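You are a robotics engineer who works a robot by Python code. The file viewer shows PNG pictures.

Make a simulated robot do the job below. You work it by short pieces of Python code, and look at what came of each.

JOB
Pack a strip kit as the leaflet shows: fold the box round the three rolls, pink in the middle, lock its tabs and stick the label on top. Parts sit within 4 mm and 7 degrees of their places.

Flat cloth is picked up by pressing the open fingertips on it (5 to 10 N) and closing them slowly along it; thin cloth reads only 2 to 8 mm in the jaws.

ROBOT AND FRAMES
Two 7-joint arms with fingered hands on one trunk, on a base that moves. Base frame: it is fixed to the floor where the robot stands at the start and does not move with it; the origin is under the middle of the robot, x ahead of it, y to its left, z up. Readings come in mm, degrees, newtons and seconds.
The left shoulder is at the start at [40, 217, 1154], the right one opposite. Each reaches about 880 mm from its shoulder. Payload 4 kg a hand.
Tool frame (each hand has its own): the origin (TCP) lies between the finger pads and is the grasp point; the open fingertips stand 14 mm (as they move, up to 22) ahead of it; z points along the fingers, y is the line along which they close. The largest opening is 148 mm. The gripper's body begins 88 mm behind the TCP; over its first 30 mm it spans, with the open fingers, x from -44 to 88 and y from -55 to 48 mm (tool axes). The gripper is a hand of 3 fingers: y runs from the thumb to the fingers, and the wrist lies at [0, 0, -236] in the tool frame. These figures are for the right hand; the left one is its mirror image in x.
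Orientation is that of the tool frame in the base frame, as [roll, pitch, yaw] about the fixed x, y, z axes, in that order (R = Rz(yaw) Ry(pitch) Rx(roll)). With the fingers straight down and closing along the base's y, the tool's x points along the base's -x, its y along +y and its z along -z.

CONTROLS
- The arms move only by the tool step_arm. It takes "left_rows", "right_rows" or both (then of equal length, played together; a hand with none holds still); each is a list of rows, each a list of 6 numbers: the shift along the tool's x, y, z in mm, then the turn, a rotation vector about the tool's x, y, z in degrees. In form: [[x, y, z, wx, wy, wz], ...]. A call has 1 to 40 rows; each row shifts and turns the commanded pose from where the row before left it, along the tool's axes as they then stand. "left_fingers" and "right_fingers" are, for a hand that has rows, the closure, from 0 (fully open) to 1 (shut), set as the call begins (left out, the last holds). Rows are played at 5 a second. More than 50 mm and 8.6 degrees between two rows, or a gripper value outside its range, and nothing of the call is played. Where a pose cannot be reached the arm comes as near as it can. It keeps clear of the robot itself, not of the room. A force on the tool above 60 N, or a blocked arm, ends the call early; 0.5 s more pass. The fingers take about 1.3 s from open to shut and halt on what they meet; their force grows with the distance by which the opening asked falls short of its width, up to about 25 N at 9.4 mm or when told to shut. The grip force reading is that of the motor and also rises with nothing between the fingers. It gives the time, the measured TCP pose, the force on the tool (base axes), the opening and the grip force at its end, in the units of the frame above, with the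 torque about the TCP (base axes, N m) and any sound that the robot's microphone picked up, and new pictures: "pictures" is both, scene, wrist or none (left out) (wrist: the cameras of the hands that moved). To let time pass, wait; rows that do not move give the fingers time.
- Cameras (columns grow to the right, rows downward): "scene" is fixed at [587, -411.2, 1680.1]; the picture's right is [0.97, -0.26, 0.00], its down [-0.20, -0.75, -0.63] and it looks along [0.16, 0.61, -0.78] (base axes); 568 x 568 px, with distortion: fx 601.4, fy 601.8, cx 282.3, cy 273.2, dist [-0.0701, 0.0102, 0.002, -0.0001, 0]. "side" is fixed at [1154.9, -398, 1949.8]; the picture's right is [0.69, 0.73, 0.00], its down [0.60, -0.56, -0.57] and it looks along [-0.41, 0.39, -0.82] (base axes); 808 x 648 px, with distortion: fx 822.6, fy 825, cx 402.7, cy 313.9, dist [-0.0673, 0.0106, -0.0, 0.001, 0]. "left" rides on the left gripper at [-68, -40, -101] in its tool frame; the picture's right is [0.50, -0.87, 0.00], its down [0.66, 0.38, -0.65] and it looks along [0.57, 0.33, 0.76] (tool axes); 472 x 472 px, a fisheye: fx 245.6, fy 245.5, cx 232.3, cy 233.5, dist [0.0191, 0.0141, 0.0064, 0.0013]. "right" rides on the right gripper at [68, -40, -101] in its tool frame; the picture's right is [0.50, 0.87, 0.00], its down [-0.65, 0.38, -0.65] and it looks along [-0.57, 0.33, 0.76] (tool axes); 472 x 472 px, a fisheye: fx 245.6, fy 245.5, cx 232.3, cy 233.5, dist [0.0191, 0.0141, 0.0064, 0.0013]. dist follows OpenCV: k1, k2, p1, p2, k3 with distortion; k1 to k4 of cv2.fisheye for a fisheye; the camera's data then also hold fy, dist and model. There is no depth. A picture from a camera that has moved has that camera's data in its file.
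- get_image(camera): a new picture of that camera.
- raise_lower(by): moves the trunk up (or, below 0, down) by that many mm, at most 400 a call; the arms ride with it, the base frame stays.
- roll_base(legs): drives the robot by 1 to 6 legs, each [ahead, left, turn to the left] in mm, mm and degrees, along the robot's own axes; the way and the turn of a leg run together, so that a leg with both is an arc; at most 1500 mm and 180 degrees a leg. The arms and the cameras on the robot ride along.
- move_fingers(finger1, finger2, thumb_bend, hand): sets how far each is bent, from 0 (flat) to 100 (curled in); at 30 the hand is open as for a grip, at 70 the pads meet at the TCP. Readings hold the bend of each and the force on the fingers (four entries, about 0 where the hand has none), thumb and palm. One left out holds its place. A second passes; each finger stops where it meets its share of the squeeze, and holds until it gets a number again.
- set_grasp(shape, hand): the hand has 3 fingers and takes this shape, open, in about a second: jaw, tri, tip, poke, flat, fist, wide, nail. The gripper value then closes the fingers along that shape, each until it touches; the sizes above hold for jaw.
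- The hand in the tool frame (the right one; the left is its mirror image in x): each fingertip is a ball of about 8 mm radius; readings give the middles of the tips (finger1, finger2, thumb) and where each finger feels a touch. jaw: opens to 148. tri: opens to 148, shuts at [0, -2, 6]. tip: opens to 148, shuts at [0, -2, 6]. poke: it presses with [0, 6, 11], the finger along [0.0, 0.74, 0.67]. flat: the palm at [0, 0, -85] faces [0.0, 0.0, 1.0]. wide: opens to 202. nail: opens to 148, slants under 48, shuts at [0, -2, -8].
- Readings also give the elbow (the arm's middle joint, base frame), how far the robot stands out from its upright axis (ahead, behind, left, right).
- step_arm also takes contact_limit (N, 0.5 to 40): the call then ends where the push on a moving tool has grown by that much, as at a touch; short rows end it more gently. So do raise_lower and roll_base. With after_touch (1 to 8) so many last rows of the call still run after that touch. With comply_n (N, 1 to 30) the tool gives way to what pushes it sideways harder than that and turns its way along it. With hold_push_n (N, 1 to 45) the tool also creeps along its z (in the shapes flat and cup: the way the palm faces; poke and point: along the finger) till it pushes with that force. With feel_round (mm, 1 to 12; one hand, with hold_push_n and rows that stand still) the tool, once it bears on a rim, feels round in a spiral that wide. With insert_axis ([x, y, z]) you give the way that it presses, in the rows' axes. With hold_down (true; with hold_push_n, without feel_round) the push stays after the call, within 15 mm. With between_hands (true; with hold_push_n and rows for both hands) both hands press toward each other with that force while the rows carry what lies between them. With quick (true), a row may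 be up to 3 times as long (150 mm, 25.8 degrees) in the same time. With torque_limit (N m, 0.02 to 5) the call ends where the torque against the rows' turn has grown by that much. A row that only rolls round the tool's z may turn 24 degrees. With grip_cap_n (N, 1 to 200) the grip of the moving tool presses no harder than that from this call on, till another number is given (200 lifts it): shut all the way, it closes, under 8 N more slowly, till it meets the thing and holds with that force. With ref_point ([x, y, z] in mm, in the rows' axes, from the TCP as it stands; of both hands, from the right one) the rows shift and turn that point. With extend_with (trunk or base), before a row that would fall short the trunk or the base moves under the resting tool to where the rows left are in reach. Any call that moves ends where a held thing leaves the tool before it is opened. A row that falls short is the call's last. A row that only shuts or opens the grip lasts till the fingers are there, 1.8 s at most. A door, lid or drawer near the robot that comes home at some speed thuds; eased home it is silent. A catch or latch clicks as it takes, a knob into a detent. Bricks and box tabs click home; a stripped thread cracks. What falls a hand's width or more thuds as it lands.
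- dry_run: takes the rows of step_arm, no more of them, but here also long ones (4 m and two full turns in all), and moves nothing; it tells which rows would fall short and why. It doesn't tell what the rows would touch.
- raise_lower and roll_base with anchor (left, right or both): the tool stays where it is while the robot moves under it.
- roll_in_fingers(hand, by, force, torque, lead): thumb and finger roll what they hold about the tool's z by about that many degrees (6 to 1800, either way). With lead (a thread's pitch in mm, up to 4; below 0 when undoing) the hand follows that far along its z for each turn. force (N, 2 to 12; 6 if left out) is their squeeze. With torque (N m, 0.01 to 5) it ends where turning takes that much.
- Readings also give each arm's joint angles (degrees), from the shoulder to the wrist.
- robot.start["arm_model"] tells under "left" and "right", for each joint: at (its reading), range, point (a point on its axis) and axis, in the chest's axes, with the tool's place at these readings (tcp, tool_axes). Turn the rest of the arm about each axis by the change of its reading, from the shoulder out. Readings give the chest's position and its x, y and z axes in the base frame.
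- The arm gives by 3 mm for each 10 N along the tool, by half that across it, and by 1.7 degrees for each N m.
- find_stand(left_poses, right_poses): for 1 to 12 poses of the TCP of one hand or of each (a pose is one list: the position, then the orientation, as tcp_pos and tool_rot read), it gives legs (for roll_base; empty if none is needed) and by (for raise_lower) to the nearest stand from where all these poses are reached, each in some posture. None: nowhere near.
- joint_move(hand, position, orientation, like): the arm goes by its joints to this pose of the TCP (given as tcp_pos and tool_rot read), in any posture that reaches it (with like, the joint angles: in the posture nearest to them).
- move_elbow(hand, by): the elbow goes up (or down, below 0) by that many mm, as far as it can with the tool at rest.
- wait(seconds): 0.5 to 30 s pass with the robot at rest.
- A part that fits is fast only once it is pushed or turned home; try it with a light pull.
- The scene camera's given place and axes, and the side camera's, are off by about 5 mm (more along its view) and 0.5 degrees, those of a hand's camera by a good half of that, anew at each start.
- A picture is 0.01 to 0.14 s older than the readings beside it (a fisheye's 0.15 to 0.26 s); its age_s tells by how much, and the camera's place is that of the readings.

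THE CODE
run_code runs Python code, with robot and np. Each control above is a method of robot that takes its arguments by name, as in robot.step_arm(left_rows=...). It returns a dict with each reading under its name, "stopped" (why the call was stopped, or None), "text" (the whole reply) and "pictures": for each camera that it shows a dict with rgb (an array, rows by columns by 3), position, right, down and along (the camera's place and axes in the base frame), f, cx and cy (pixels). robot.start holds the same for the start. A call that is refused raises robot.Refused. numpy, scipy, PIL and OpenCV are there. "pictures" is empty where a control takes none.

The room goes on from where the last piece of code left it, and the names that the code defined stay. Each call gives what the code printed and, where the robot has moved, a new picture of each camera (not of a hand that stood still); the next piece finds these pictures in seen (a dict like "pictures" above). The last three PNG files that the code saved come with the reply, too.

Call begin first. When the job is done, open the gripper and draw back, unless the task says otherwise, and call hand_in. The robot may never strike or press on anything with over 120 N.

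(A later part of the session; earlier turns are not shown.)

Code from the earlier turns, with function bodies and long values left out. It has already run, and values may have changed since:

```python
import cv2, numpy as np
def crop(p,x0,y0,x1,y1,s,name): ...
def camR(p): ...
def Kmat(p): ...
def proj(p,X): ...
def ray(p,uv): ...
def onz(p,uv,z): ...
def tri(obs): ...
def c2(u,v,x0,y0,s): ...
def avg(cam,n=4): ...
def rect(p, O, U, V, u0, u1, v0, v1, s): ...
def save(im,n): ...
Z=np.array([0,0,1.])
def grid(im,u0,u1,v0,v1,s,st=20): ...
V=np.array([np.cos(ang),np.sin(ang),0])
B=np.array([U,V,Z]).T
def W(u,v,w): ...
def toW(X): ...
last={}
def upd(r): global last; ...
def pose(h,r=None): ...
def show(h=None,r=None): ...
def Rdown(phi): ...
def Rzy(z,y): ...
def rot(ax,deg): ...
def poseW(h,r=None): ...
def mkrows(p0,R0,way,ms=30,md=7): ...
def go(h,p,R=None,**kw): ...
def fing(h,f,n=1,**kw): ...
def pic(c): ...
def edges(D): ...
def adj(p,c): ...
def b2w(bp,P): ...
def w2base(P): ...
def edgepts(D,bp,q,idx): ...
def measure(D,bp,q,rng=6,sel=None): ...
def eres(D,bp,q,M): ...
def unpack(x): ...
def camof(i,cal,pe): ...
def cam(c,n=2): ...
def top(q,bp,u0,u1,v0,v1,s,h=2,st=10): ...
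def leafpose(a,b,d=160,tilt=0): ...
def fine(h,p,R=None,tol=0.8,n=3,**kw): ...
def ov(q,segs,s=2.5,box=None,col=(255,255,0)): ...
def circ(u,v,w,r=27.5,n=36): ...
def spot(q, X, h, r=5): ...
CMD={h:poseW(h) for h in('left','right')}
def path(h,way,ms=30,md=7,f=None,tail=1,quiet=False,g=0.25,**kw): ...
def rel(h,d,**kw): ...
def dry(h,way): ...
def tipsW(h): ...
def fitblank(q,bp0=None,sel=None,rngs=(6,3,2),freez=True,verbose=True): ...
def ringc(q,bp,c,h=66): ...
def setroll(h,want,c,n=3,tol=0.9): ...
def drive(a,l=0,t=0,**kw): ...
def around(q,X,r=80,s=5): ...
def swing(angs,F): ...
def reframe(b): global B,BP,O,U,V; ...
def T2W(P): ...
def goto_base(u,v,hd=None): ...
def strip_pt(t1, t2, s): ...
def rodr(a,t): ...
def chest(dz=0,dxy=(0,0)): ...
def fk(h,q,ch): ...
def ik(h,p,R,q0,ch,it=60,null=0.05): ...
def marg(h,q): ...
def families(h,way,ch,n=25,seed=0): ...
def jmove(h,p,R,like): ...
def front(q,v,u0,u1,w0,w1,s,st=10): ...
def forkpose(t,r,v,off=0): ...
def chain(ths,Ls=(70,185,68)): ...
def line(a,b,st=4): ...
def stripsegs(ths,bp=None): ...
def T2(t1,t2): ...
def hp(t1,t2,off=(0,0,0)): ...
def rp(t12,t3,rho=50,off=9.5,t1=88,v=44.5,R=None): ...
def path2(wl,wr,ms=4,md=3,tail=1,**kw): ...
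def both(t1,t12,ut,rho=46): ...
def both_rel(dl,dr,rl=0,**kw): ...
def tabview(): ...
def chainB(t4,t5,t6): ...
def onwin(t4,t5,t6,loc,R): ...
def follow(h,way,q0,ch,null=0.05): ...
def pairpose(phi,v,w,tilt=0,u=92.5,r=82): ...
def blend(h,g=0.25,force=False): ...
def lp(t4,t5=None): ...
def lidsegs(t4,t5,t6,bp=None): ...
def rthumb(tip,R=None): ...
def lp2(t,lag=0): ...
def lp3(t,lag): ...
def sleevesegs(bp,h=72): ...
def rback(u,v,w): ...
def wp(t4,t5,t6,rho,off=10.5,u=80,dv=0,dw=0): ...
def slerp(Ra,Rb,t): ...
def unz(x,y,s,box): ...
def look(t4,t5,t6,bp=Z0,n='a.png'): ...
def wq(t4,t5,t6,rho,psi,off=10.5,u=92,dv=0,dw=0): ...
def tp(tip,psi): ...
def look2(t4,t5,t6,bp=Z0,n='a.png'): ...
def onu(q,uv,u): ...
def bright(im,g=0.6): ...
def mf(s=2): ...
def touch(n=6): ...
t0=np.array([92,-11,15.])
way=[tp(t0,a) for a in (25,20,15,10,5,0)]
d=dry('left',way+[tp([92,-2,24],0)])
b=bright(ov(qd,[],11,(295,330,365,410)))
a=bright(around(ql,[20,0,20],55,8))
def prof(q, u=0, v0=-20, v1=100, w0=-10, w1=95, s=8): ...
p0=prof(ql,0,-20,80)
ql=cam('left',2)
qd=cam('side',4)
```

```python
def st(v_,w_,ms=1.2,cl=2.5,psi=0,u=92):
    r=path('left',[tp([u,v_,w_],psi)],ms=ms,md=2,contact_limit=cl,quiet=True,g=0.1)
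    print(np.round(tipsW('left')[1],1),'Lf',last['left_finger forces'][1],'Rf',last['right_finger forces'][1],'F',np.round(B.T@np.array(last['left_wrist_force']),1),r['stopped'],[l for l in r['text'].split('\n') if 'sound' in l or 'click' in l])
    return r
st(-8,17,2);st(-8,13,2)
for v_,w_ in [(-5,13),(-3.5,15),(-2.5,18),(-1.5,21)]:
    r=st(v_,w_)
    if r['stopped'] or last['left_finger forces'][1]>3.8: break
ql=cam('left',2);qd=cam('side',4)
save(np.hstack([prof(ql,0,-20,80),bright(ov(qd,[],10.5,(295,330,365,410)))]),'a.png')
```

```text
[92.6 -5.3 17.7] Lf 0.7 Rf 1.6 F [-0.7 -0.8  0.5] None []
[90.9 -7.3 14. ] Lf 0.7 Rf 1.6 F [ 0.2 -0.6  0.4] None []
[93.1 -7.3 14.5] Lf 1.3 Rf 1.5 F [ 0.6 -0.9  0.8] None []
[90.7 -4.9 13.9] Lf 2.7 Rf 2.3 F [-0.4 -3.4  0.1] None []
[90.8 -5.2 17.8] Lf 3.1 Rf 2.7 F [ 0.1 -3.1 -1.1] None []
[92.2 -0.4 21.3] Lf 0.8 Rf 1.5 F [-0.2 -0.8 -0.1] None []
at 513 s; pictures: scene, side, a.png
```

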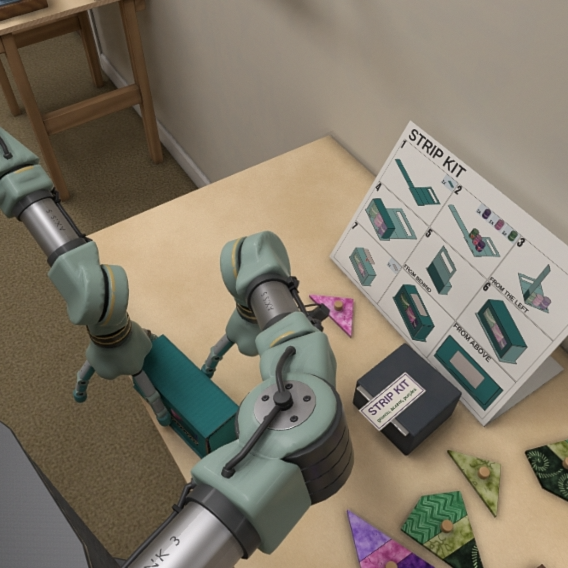

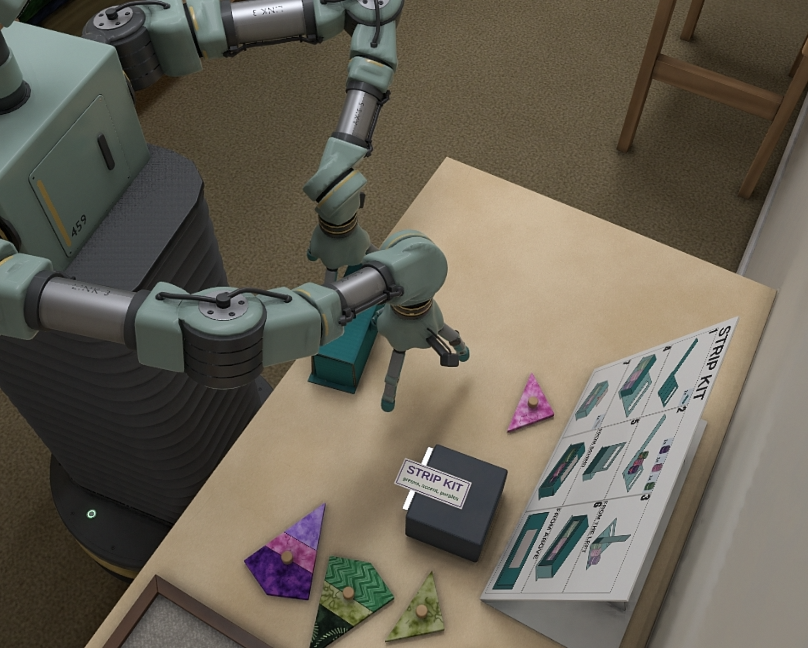

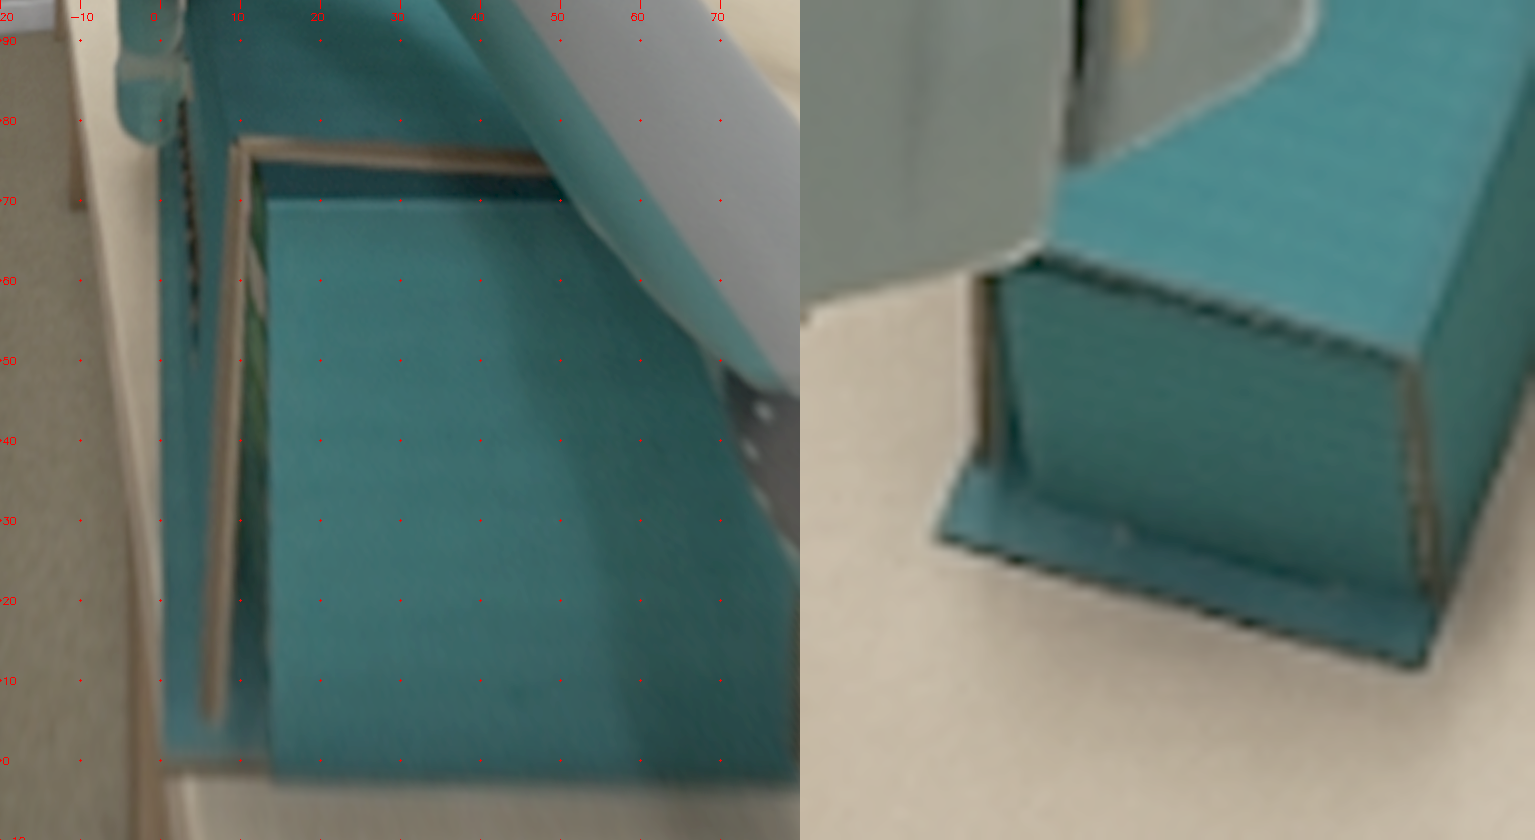

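```python
st(-1.5,21,3,psi=5);st(-1.5,21,3,psi=10)
for v_,w_ in [(0.5,21),(2,21),(3.5,21),(5,21),(6,21)]:
    r=st(v_,w_,psi=10)
    if r['stopped'] or last['left_finger forces'][1]>1.9: break
ql=cam('left',2);qd=cam('side',4)
save(np.hstack([prof(ql,0,-20,80),bright(ov(qd,[],10.5,(295,330,365,410)))]),'a.png')
```

```text
[92.5 -1.8 21.6] Lf 0.7 Rf 0.6 F [-0.  -0.1 -0.3] None []
[92.4 -0.7 20.9] Lf 1.1 Rf 0.7 F [-0.5 -1.  -0.1] None []
[91.8  0.5 21.1] Lf 1.1 Rf 0.8 F [ 0.3 -1.7 -0.7] None []
[92.2  2.5 21.8] Lf 1.1 Rf 0.8 F [ 0.5 -0.6  0.3] None []
[91.   3.1 21.8] Lf 1.3 Rf 1.3 F [-0.4 -1.7 -0.3] None []
[90.8  3.4 21.6] Lf 1.9 Rf 1.7 F [ 0.3 -1.8 -0.4] None []
[90.7  6.1 21.7] Lf 3.3 Rf 2.2 F [ 0.4 -4.  -0.7] None []
at 520 s; pictures: scene, left, side, a.png
```

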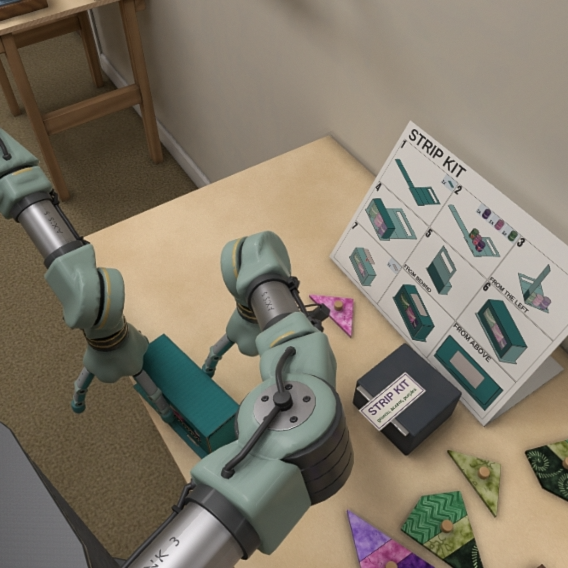

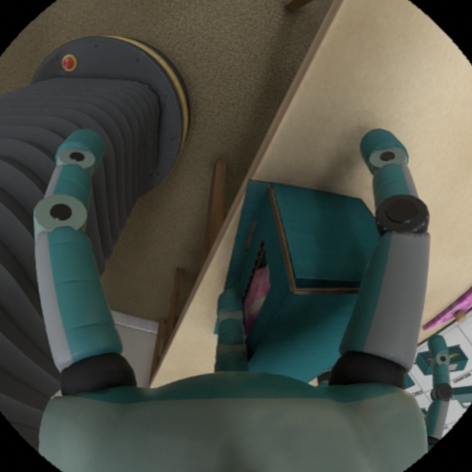

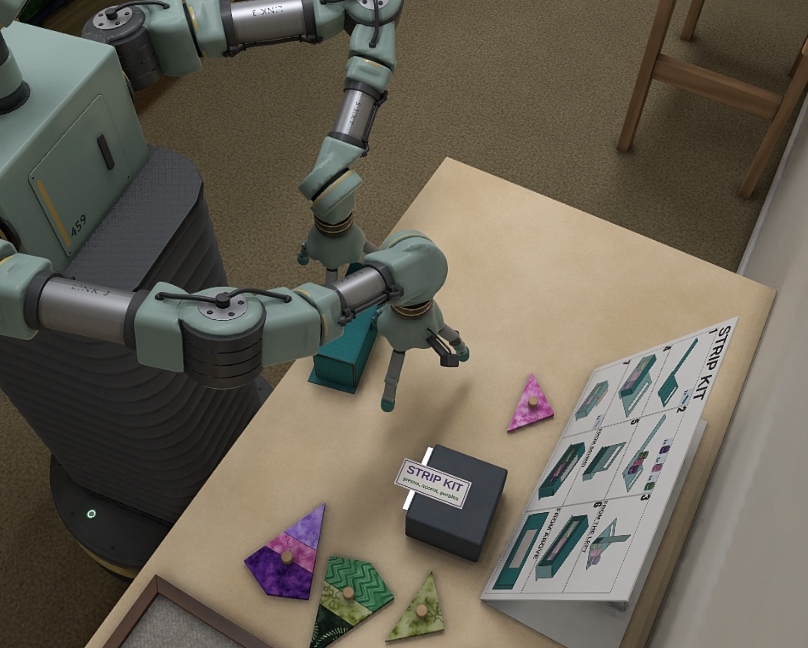

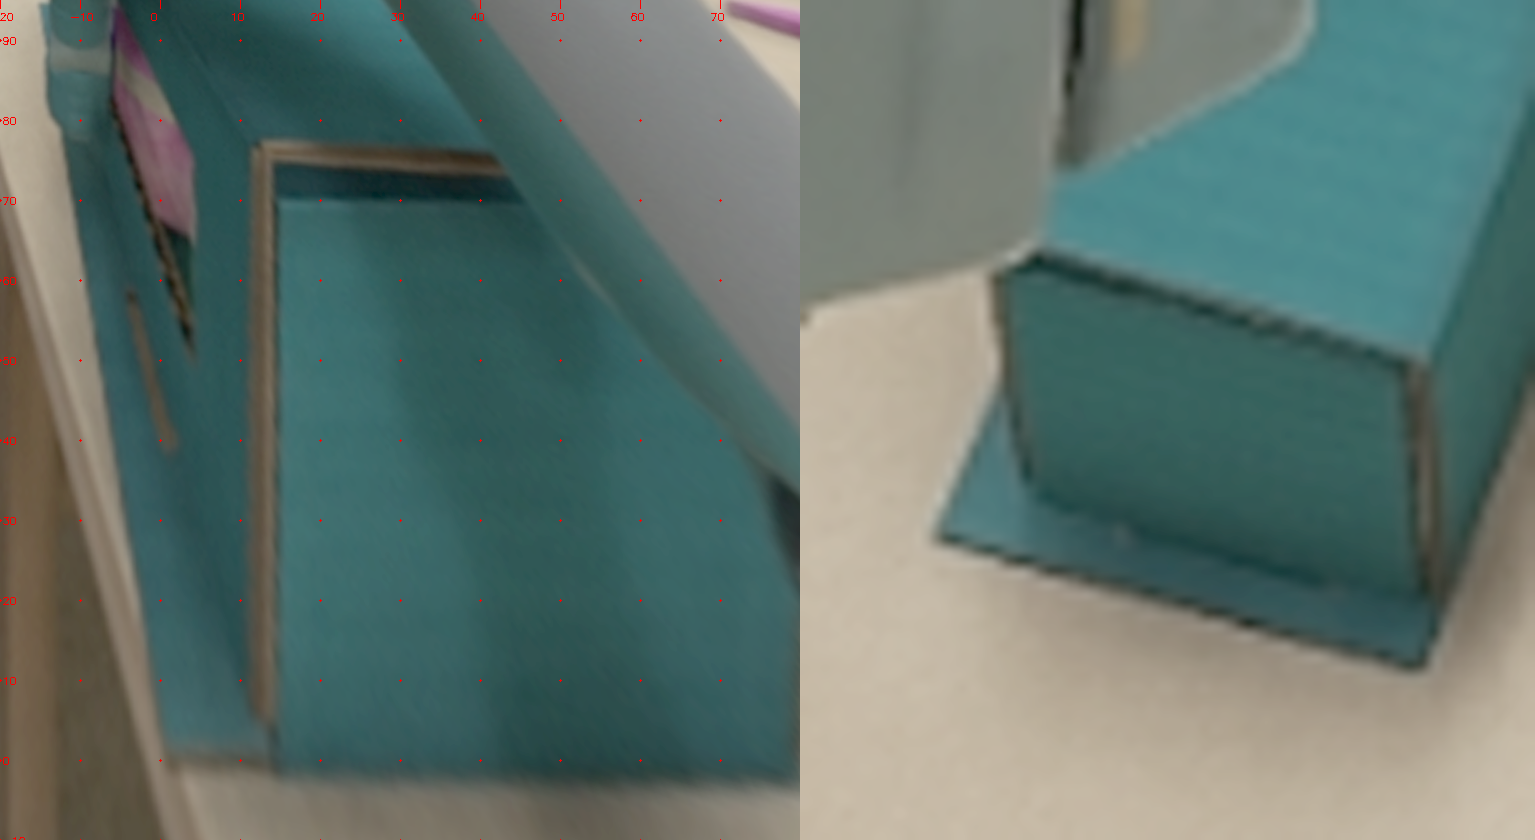

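```python
for v_,w_ in [(5,20.5),(4.7,18.5),(4.7,16.5),(4.7,14.5)]:
    r=st(v_,w_,psi=10)
    if r['stopped']: break
ql=cam('left',2);qd=cam('side',4)
save(np.hstack([prof(ql,0,-20,80),bright(ov(qd,[],10.5,(295,330,365,410)))]),'a.png')
```

```text
[91.4  4.8 19.8] Lf 2.5 Rf 2.9 F [-0.1 -3.  -0.1] None []
[92.1  4.  19.7] Lf 2.4 Rf 3.1 F [-0.  -2.7  0.8] None ['heard: click, click']
[92.2  5.  16.4] Lf 2.2 Rf 3.1 F [ 0.4 -2.6  1.3] None []
[91.3  4.9 15.6] Lf 2.6 Rf 3.3 F [ 0.2 -3.2  1.4] None []
at 524 s; pictures: scene, left, side, a.png
```

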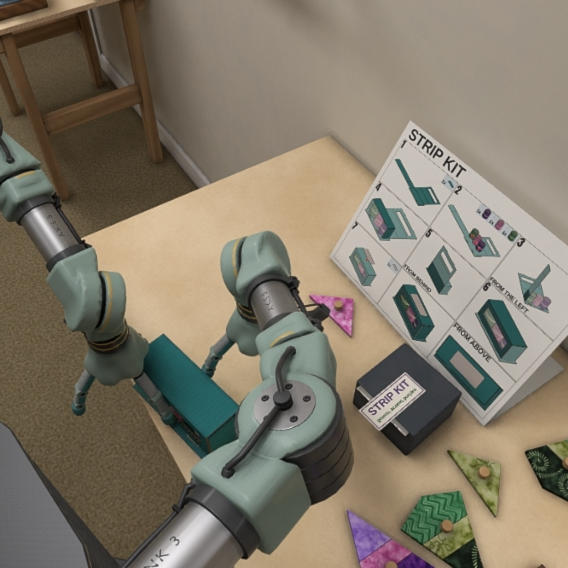

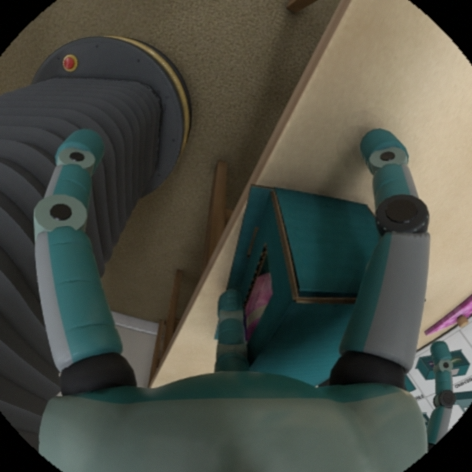

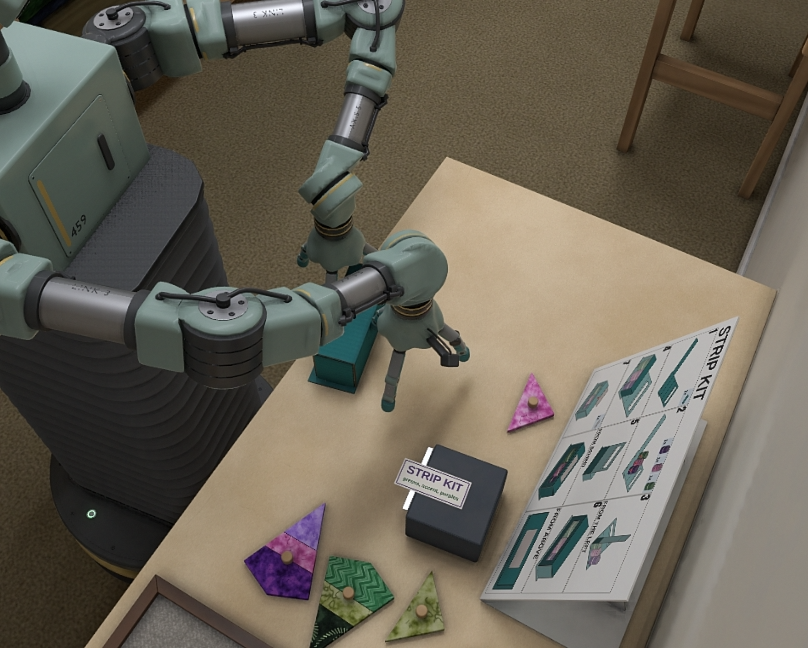

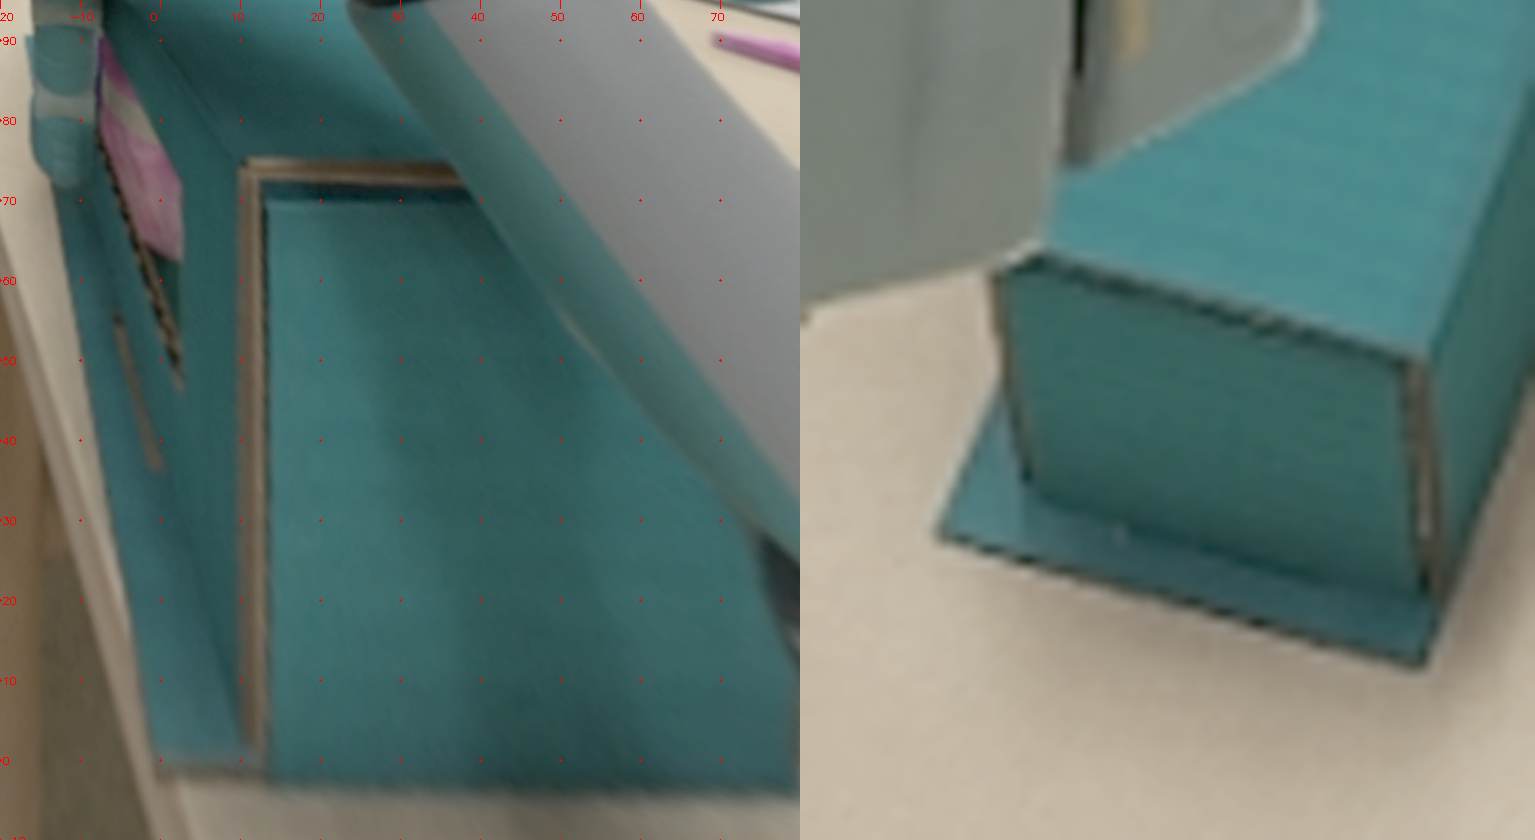

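```python
r=rel('right',[0,6,0],ms=1.5);show('left')
r=rel('right',[0,26,0],ms=6)
r=st(18,15,ms=1.5,psi=10)
r=st(5,15,ms=3,psi=10)
mf(2)
ql=cam('left',2);qd=cam('side',4)
save(np.hstack([prof(ql,0,-5,95),bright(ov(qd,[],10.5,(300,330,370,410)))]),'a.png')
```

```text
t 525.0 stopped None
right W [144.2 163.4  65.4] z [0.002, -0.005, -1.0] y [0.424, -0.906, 0.005] F [0.1 0.3 0.3] w 146.9 gf 0.1 ff [0.0, 0.0, 0.0, 0.0, 0.0, 0.0]
t 525.0 stopped None
left W [10.6 -8.3 20.4] z [0.001, -0.001, -1.0] y [0.644, -0.765, 0.002] F [-0.1 -0.5  0.6] w 148.2 gf 0.2 ff [0.0, 0.9, 0.0, 0.0, 0.1, 0.1]
t 526.8 stopped None
right W [143.2 188.5  64.8] z [0.002, -0.005, -1.0] y [0.424, -0.906, 0.005] F [-0.8 -0.  -0.1] w 147.1 gf 0.1 ff [0.0, 0.0, 0.1, 0.0, 0.1, 0.1]
[90.2 15.9 14.3] Lf 1.0 Rf 0.0 F [ 0.  -1.4 -0.9] None []
[92.2  6.8 15.9] Lf 0.0 Rf 0.1 F [0.2 0.4 0.3] None []
meanF L [-0.3  0.4 -0.2] [0.1, 0.1, 0.0] R [ 0.4  0.9 -0.8] [0.0, 0.0, 0.1]
at 532 s; pictures: scene, right, side, a.png
```

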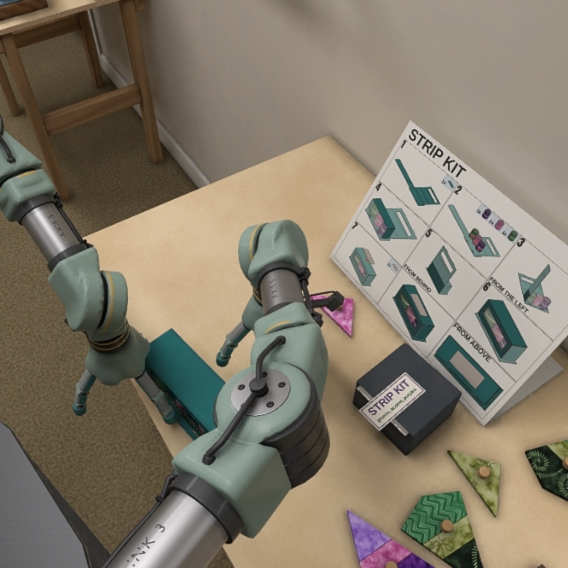

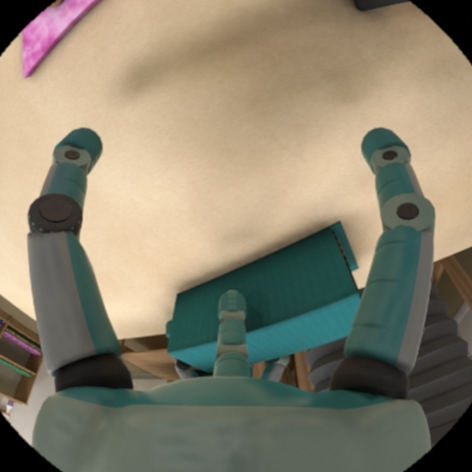

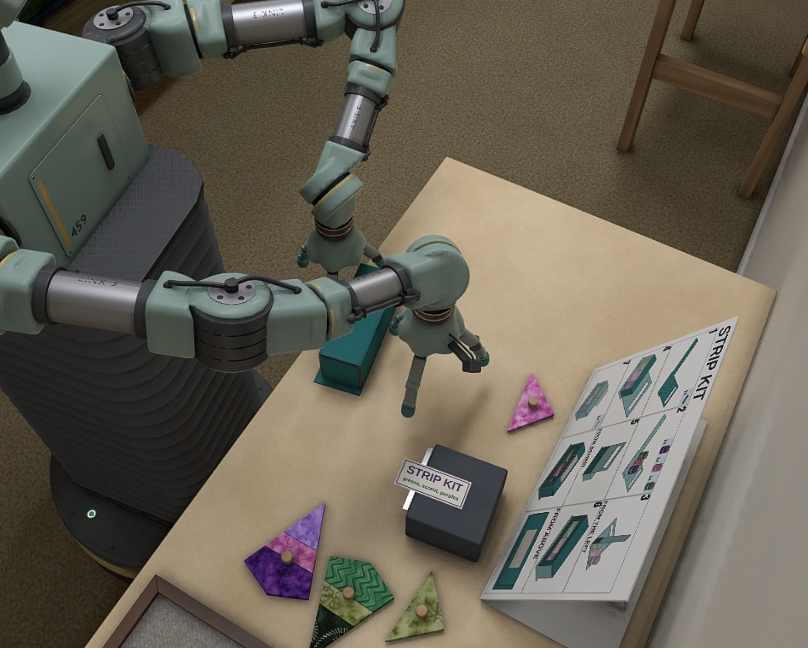

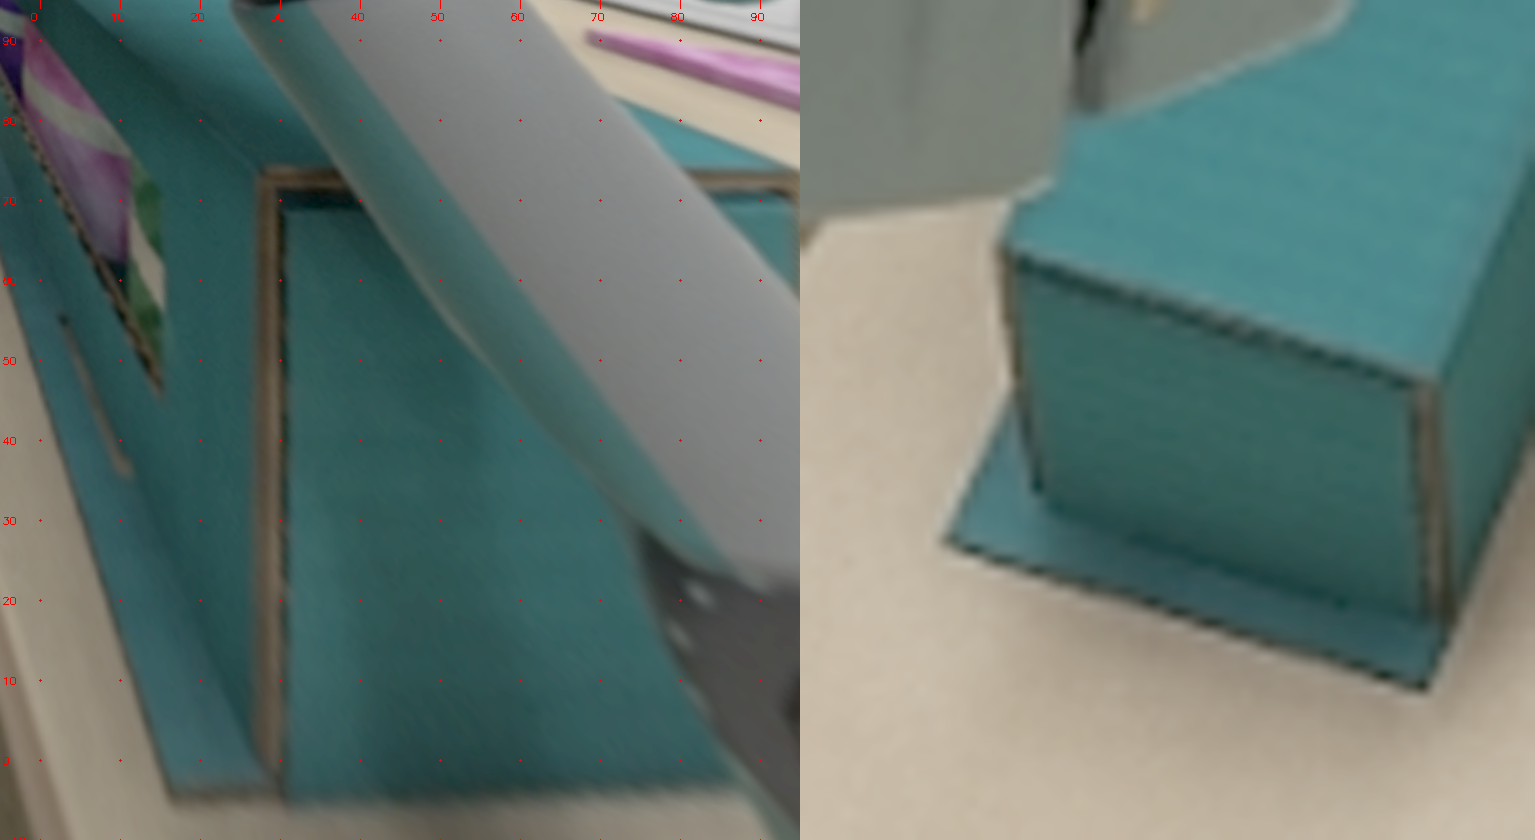

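```python
p,R=CMD['left']
wl=[(p+[-5,-20,5],R),(p+[-15,-15,90],R),(np.array([-80,20,170.]),R),(np.array([-150,60,200.]),R)]
d=dry('left',wl);print(d)
if d.startswith('every'): path('left',wl,ms=12,contact_limit=3)
p,R=CMD['right']
wr=[(p+[0,0,110],R),(np.array([260,170,230.]),R)]
d=dry('right',wr);print(d)
if d.startswith('every'): path('right',wr,ms=20)
qs=cam('scene',4);qd=cam('side',4)
save(np.hstack([around(qs,[320,280,90],60,7),around(qd,[320,280,90],70,6)]),'a.png')
```

```text
every row is in reach
t 544.8 stopped None
left W [-149.8   59.3  199.6] z [0.001, -0.004, -1.0] y [0.647, -0.763, 0.003] F [ 0.7 -0.8  0. ] w 147.8 gf 0.0 ff [0.0, 0.0, 0.0, 0.0, 0.0, 0.0]
every row is in reach
t 547.9 stopped None
right W [262.3 171.7 230. ] z [0.002, -0.005, -1.0] y [0.424, -0.906, 0.005] F [-0.1 -0.   0. ] w 147.1 gf 0.0 ff [0.0, 0.0, 0.0, 0.0, 0.1, 0.0]
at 548 s; pictures: scene, right, left, side, a.png
```

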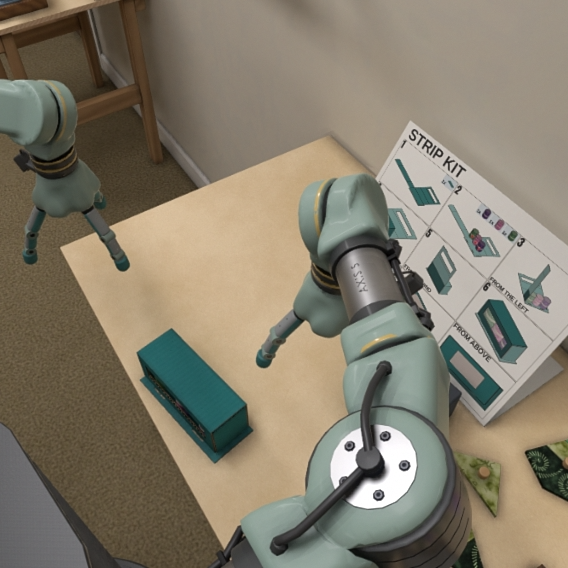

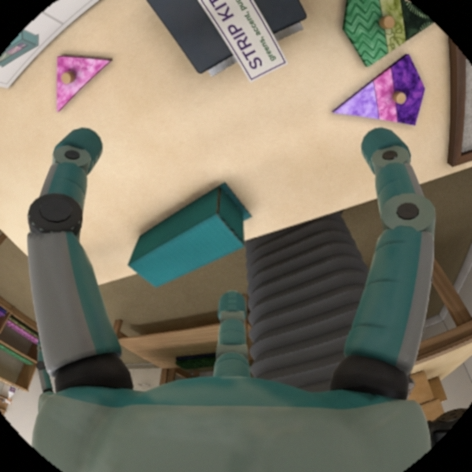

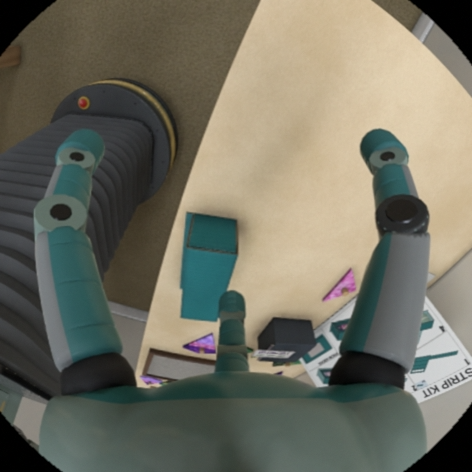

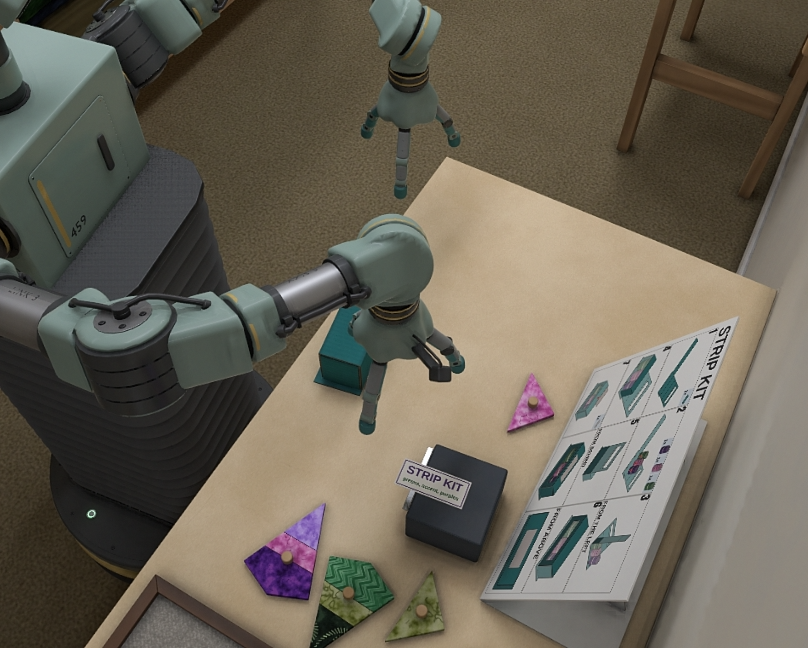

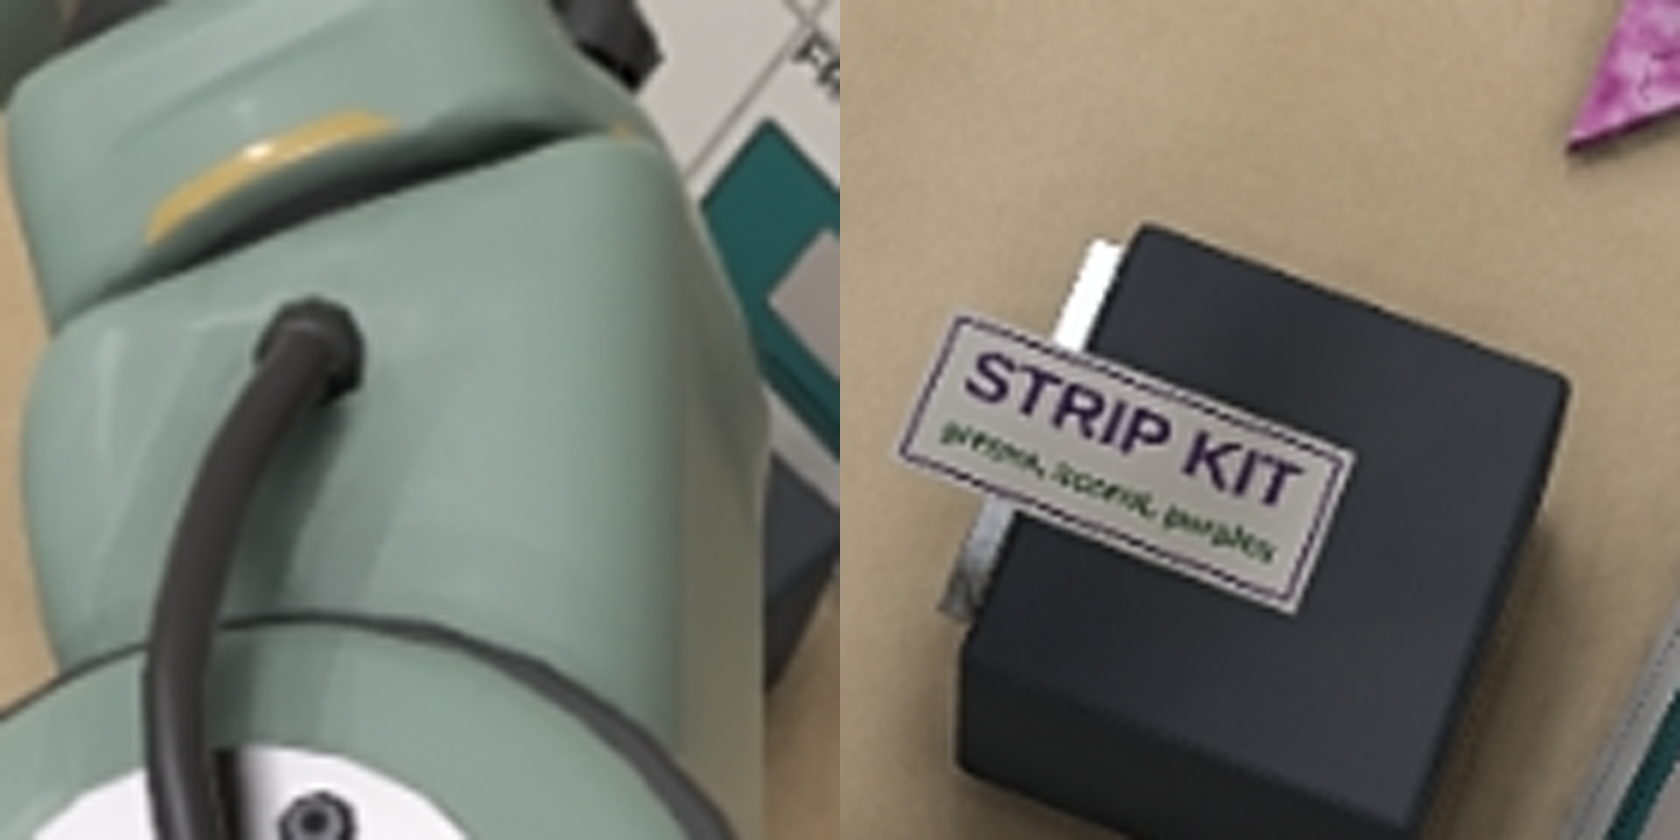

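```python
qr1=cam('right',2)
wr=[(np.array([190,200,220.]),Rdown(250)),(np.array([150,230,200.]),Rdown(200))]
d=dry('right',wr);print(d)
wr=[(np.array([150,190,200.]),Rdown(295))]
d=dry('right',wr);print(d)
if d.startswith('every'): path('right',wr,ms=20)
qs=cam('scene',4);qd=cam('side',6)
save(np.hstack([ov(qs,[],9,(350,355,440,445)),ov(qd,[],9,(390,440,480,530))]),'a.png')
save(ov(qr1,[],6,(130,0,320,100)),'b.png')
```

```text
every row is in reach
every row is in reach
t 549.6 stopped None
right W [150.6 186.6 201.1] z [0.004, -0.008, -1.0] y [0.424, -0.906, 0.009] F [0.2 0.4 0.4] w 147.1 gf 0.0 ff [0.0, 0.1, 0.0, 0.0, 0.0, 0.0]
at 550 s; pictures: scene, right, side, a.png, b.png
```

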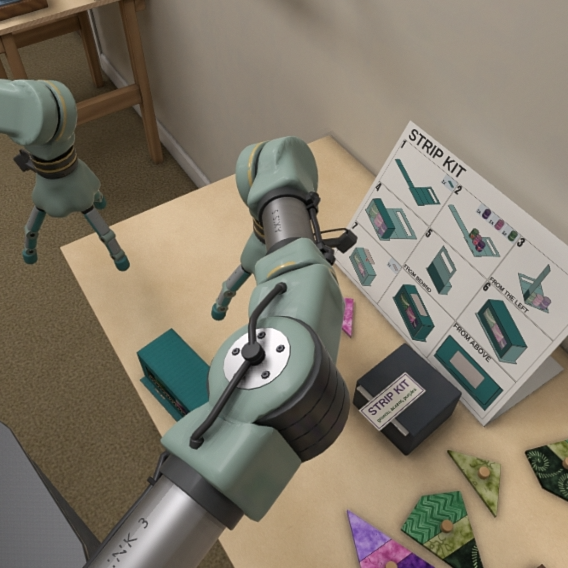

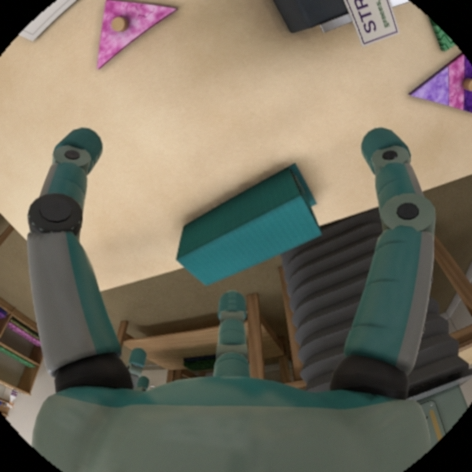

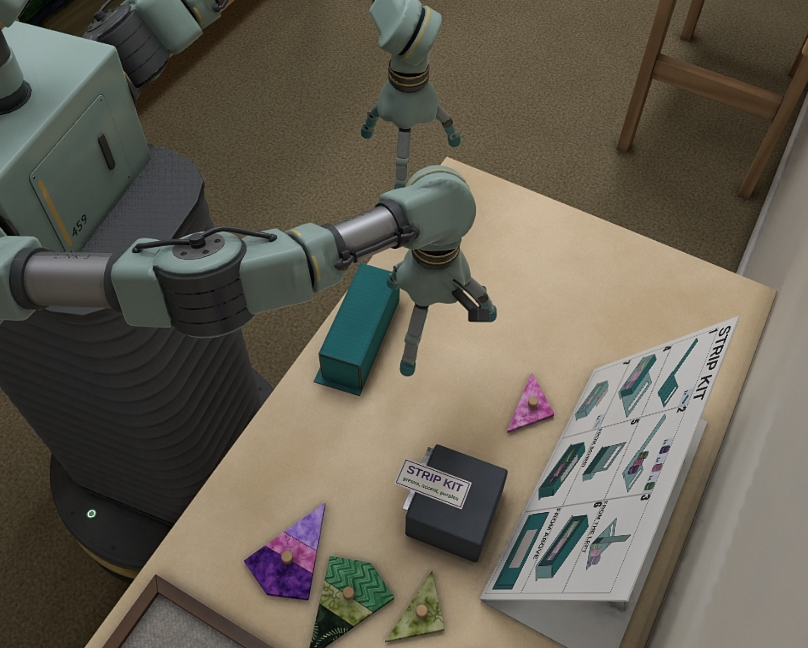

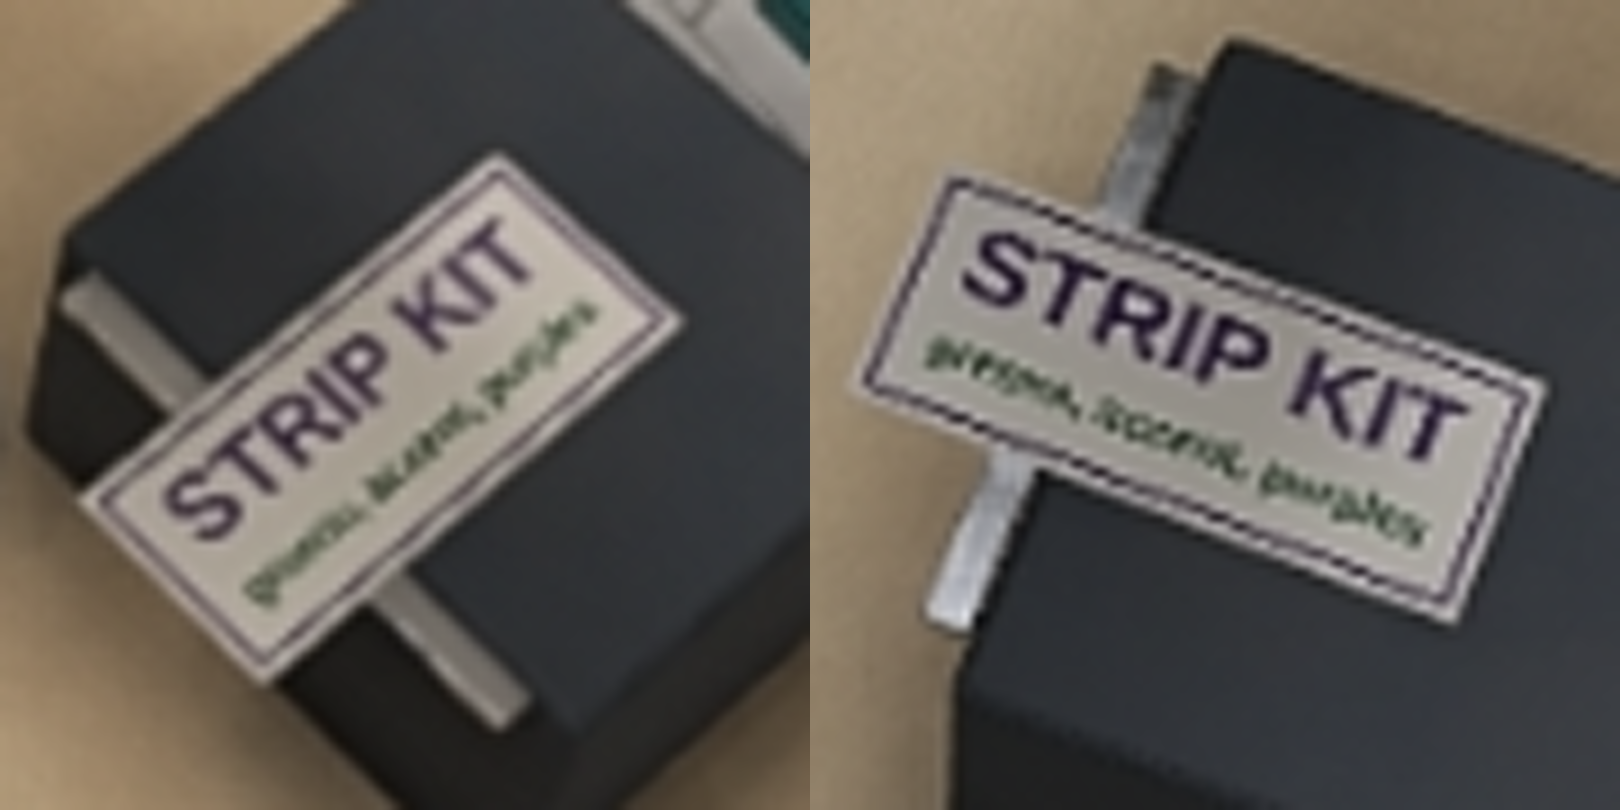

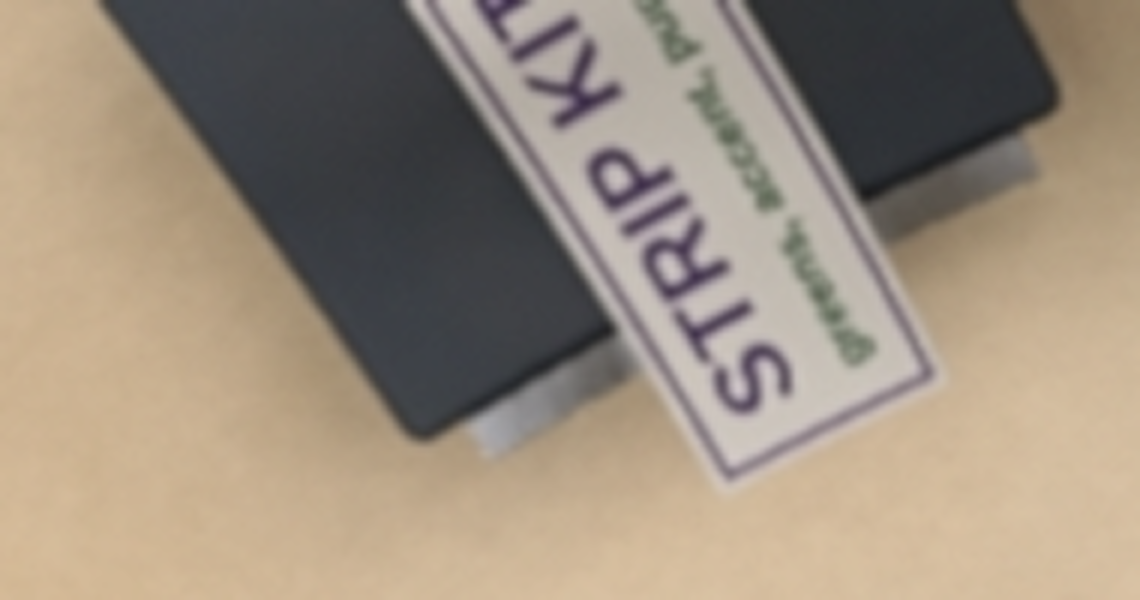

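```python
S=lambda x,y:unz(x,y,9,(350,355));Dd=lambda x,y:unz(x-810,y,9,(390,440));Rr1=lambda x,y:unz(x,y,6,(130,0))
pts={'TL':[(qs,S(76,500)),(qd,Dd(946,165)),(qr1,Rr1(724,494))],'BL':[(qs,S(263,688)),(qd,Dd(846,392)),(qr1,Rr1(947,380))],
'TR':[(qs,S(498,150)),(qd,Dd(1550,381))],'BR':[(qs,S(687,319)),(qd,Dd(1455,625))],
'lipL':[(qs,S(60,300)),(qd,Dd(1152,62)),(qr1,Rr1(490,463))],'lipR':[(qs,S(500,730)),(qd,Dd(922,615)),(qr1,Rr1(1043,177))],
'dispFL':[(qs,S(68,240)),(qd,Dd(1230,38)),(qr1,Rr1(420,442))],'dispFR':[(qs,S(572,740)),(qd,Dd(958,690)),(qr1,Rr1(1062,100))]}
LP={}
for k,o in pts.items():
    X,r=tri(o);LP[k]=toW(X);print(k,LP[k],r)
print(np.linalg.norm(LP['TR']-LP['TL']),np.linalg.norm(LP['BR']-LP['BL']),np.linalg.norm(LP['TL']-LP['BL']),np.linalg.norm(LP['TR']-LP['BR']))
save(np.hstack([ov(qs,[],7,(425,320,515,420)),ov(qd,[],7,(480,500,570,600))]),'a.png')
save(np.hstack([ov(qs,[],9,(335,235,415,305)),ov(qd,[],9,(565,365,645,435))]),'b.png')
```

```text
TL [306.7 201.9  74.6] [array([0.7, 0.4]), array([ 0.1, -0. ]), array([-0.6,  1. ])]
BL [348.1 198.7  74.2] [array([ 0.2, -0.1]), array([0.1, 0.4]), array([-0.1,  0.8])]
TR [313.4 301.8  74.9] [array([-0. ,  0.1]), array([0.1, 0. ])]
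BR [356.2 298.4  75.9] [array([-0. ,  0.2]), array([ 0.1, -0. ])]
lipL [279.6 227.8  73.5] [array([0.2, 0.2]), array([0.2, 0.1]), array([-0.1,  0.5])]
lipR [379.1 220.2  74. ] [array([ 0.1, -0.3]), array([-0.3,  0.4]), array([-0.3,  0.3])]
dispFL [272.5 237.8  73.1] [array([ 0.1, -0.2]), array([-0.3,  0.5]), array([-0.5,  0.4])]
dispFR [388.2 228.8  71.9] [array([ 0.6, -0.5]), array([-0.3,  0.5]), array([-0.5,  1.2])]
100.18058030653289 99.97339191548713 41.53892596792052 42.98600139939025
at 550 s; pictures: a.png, b.png
```

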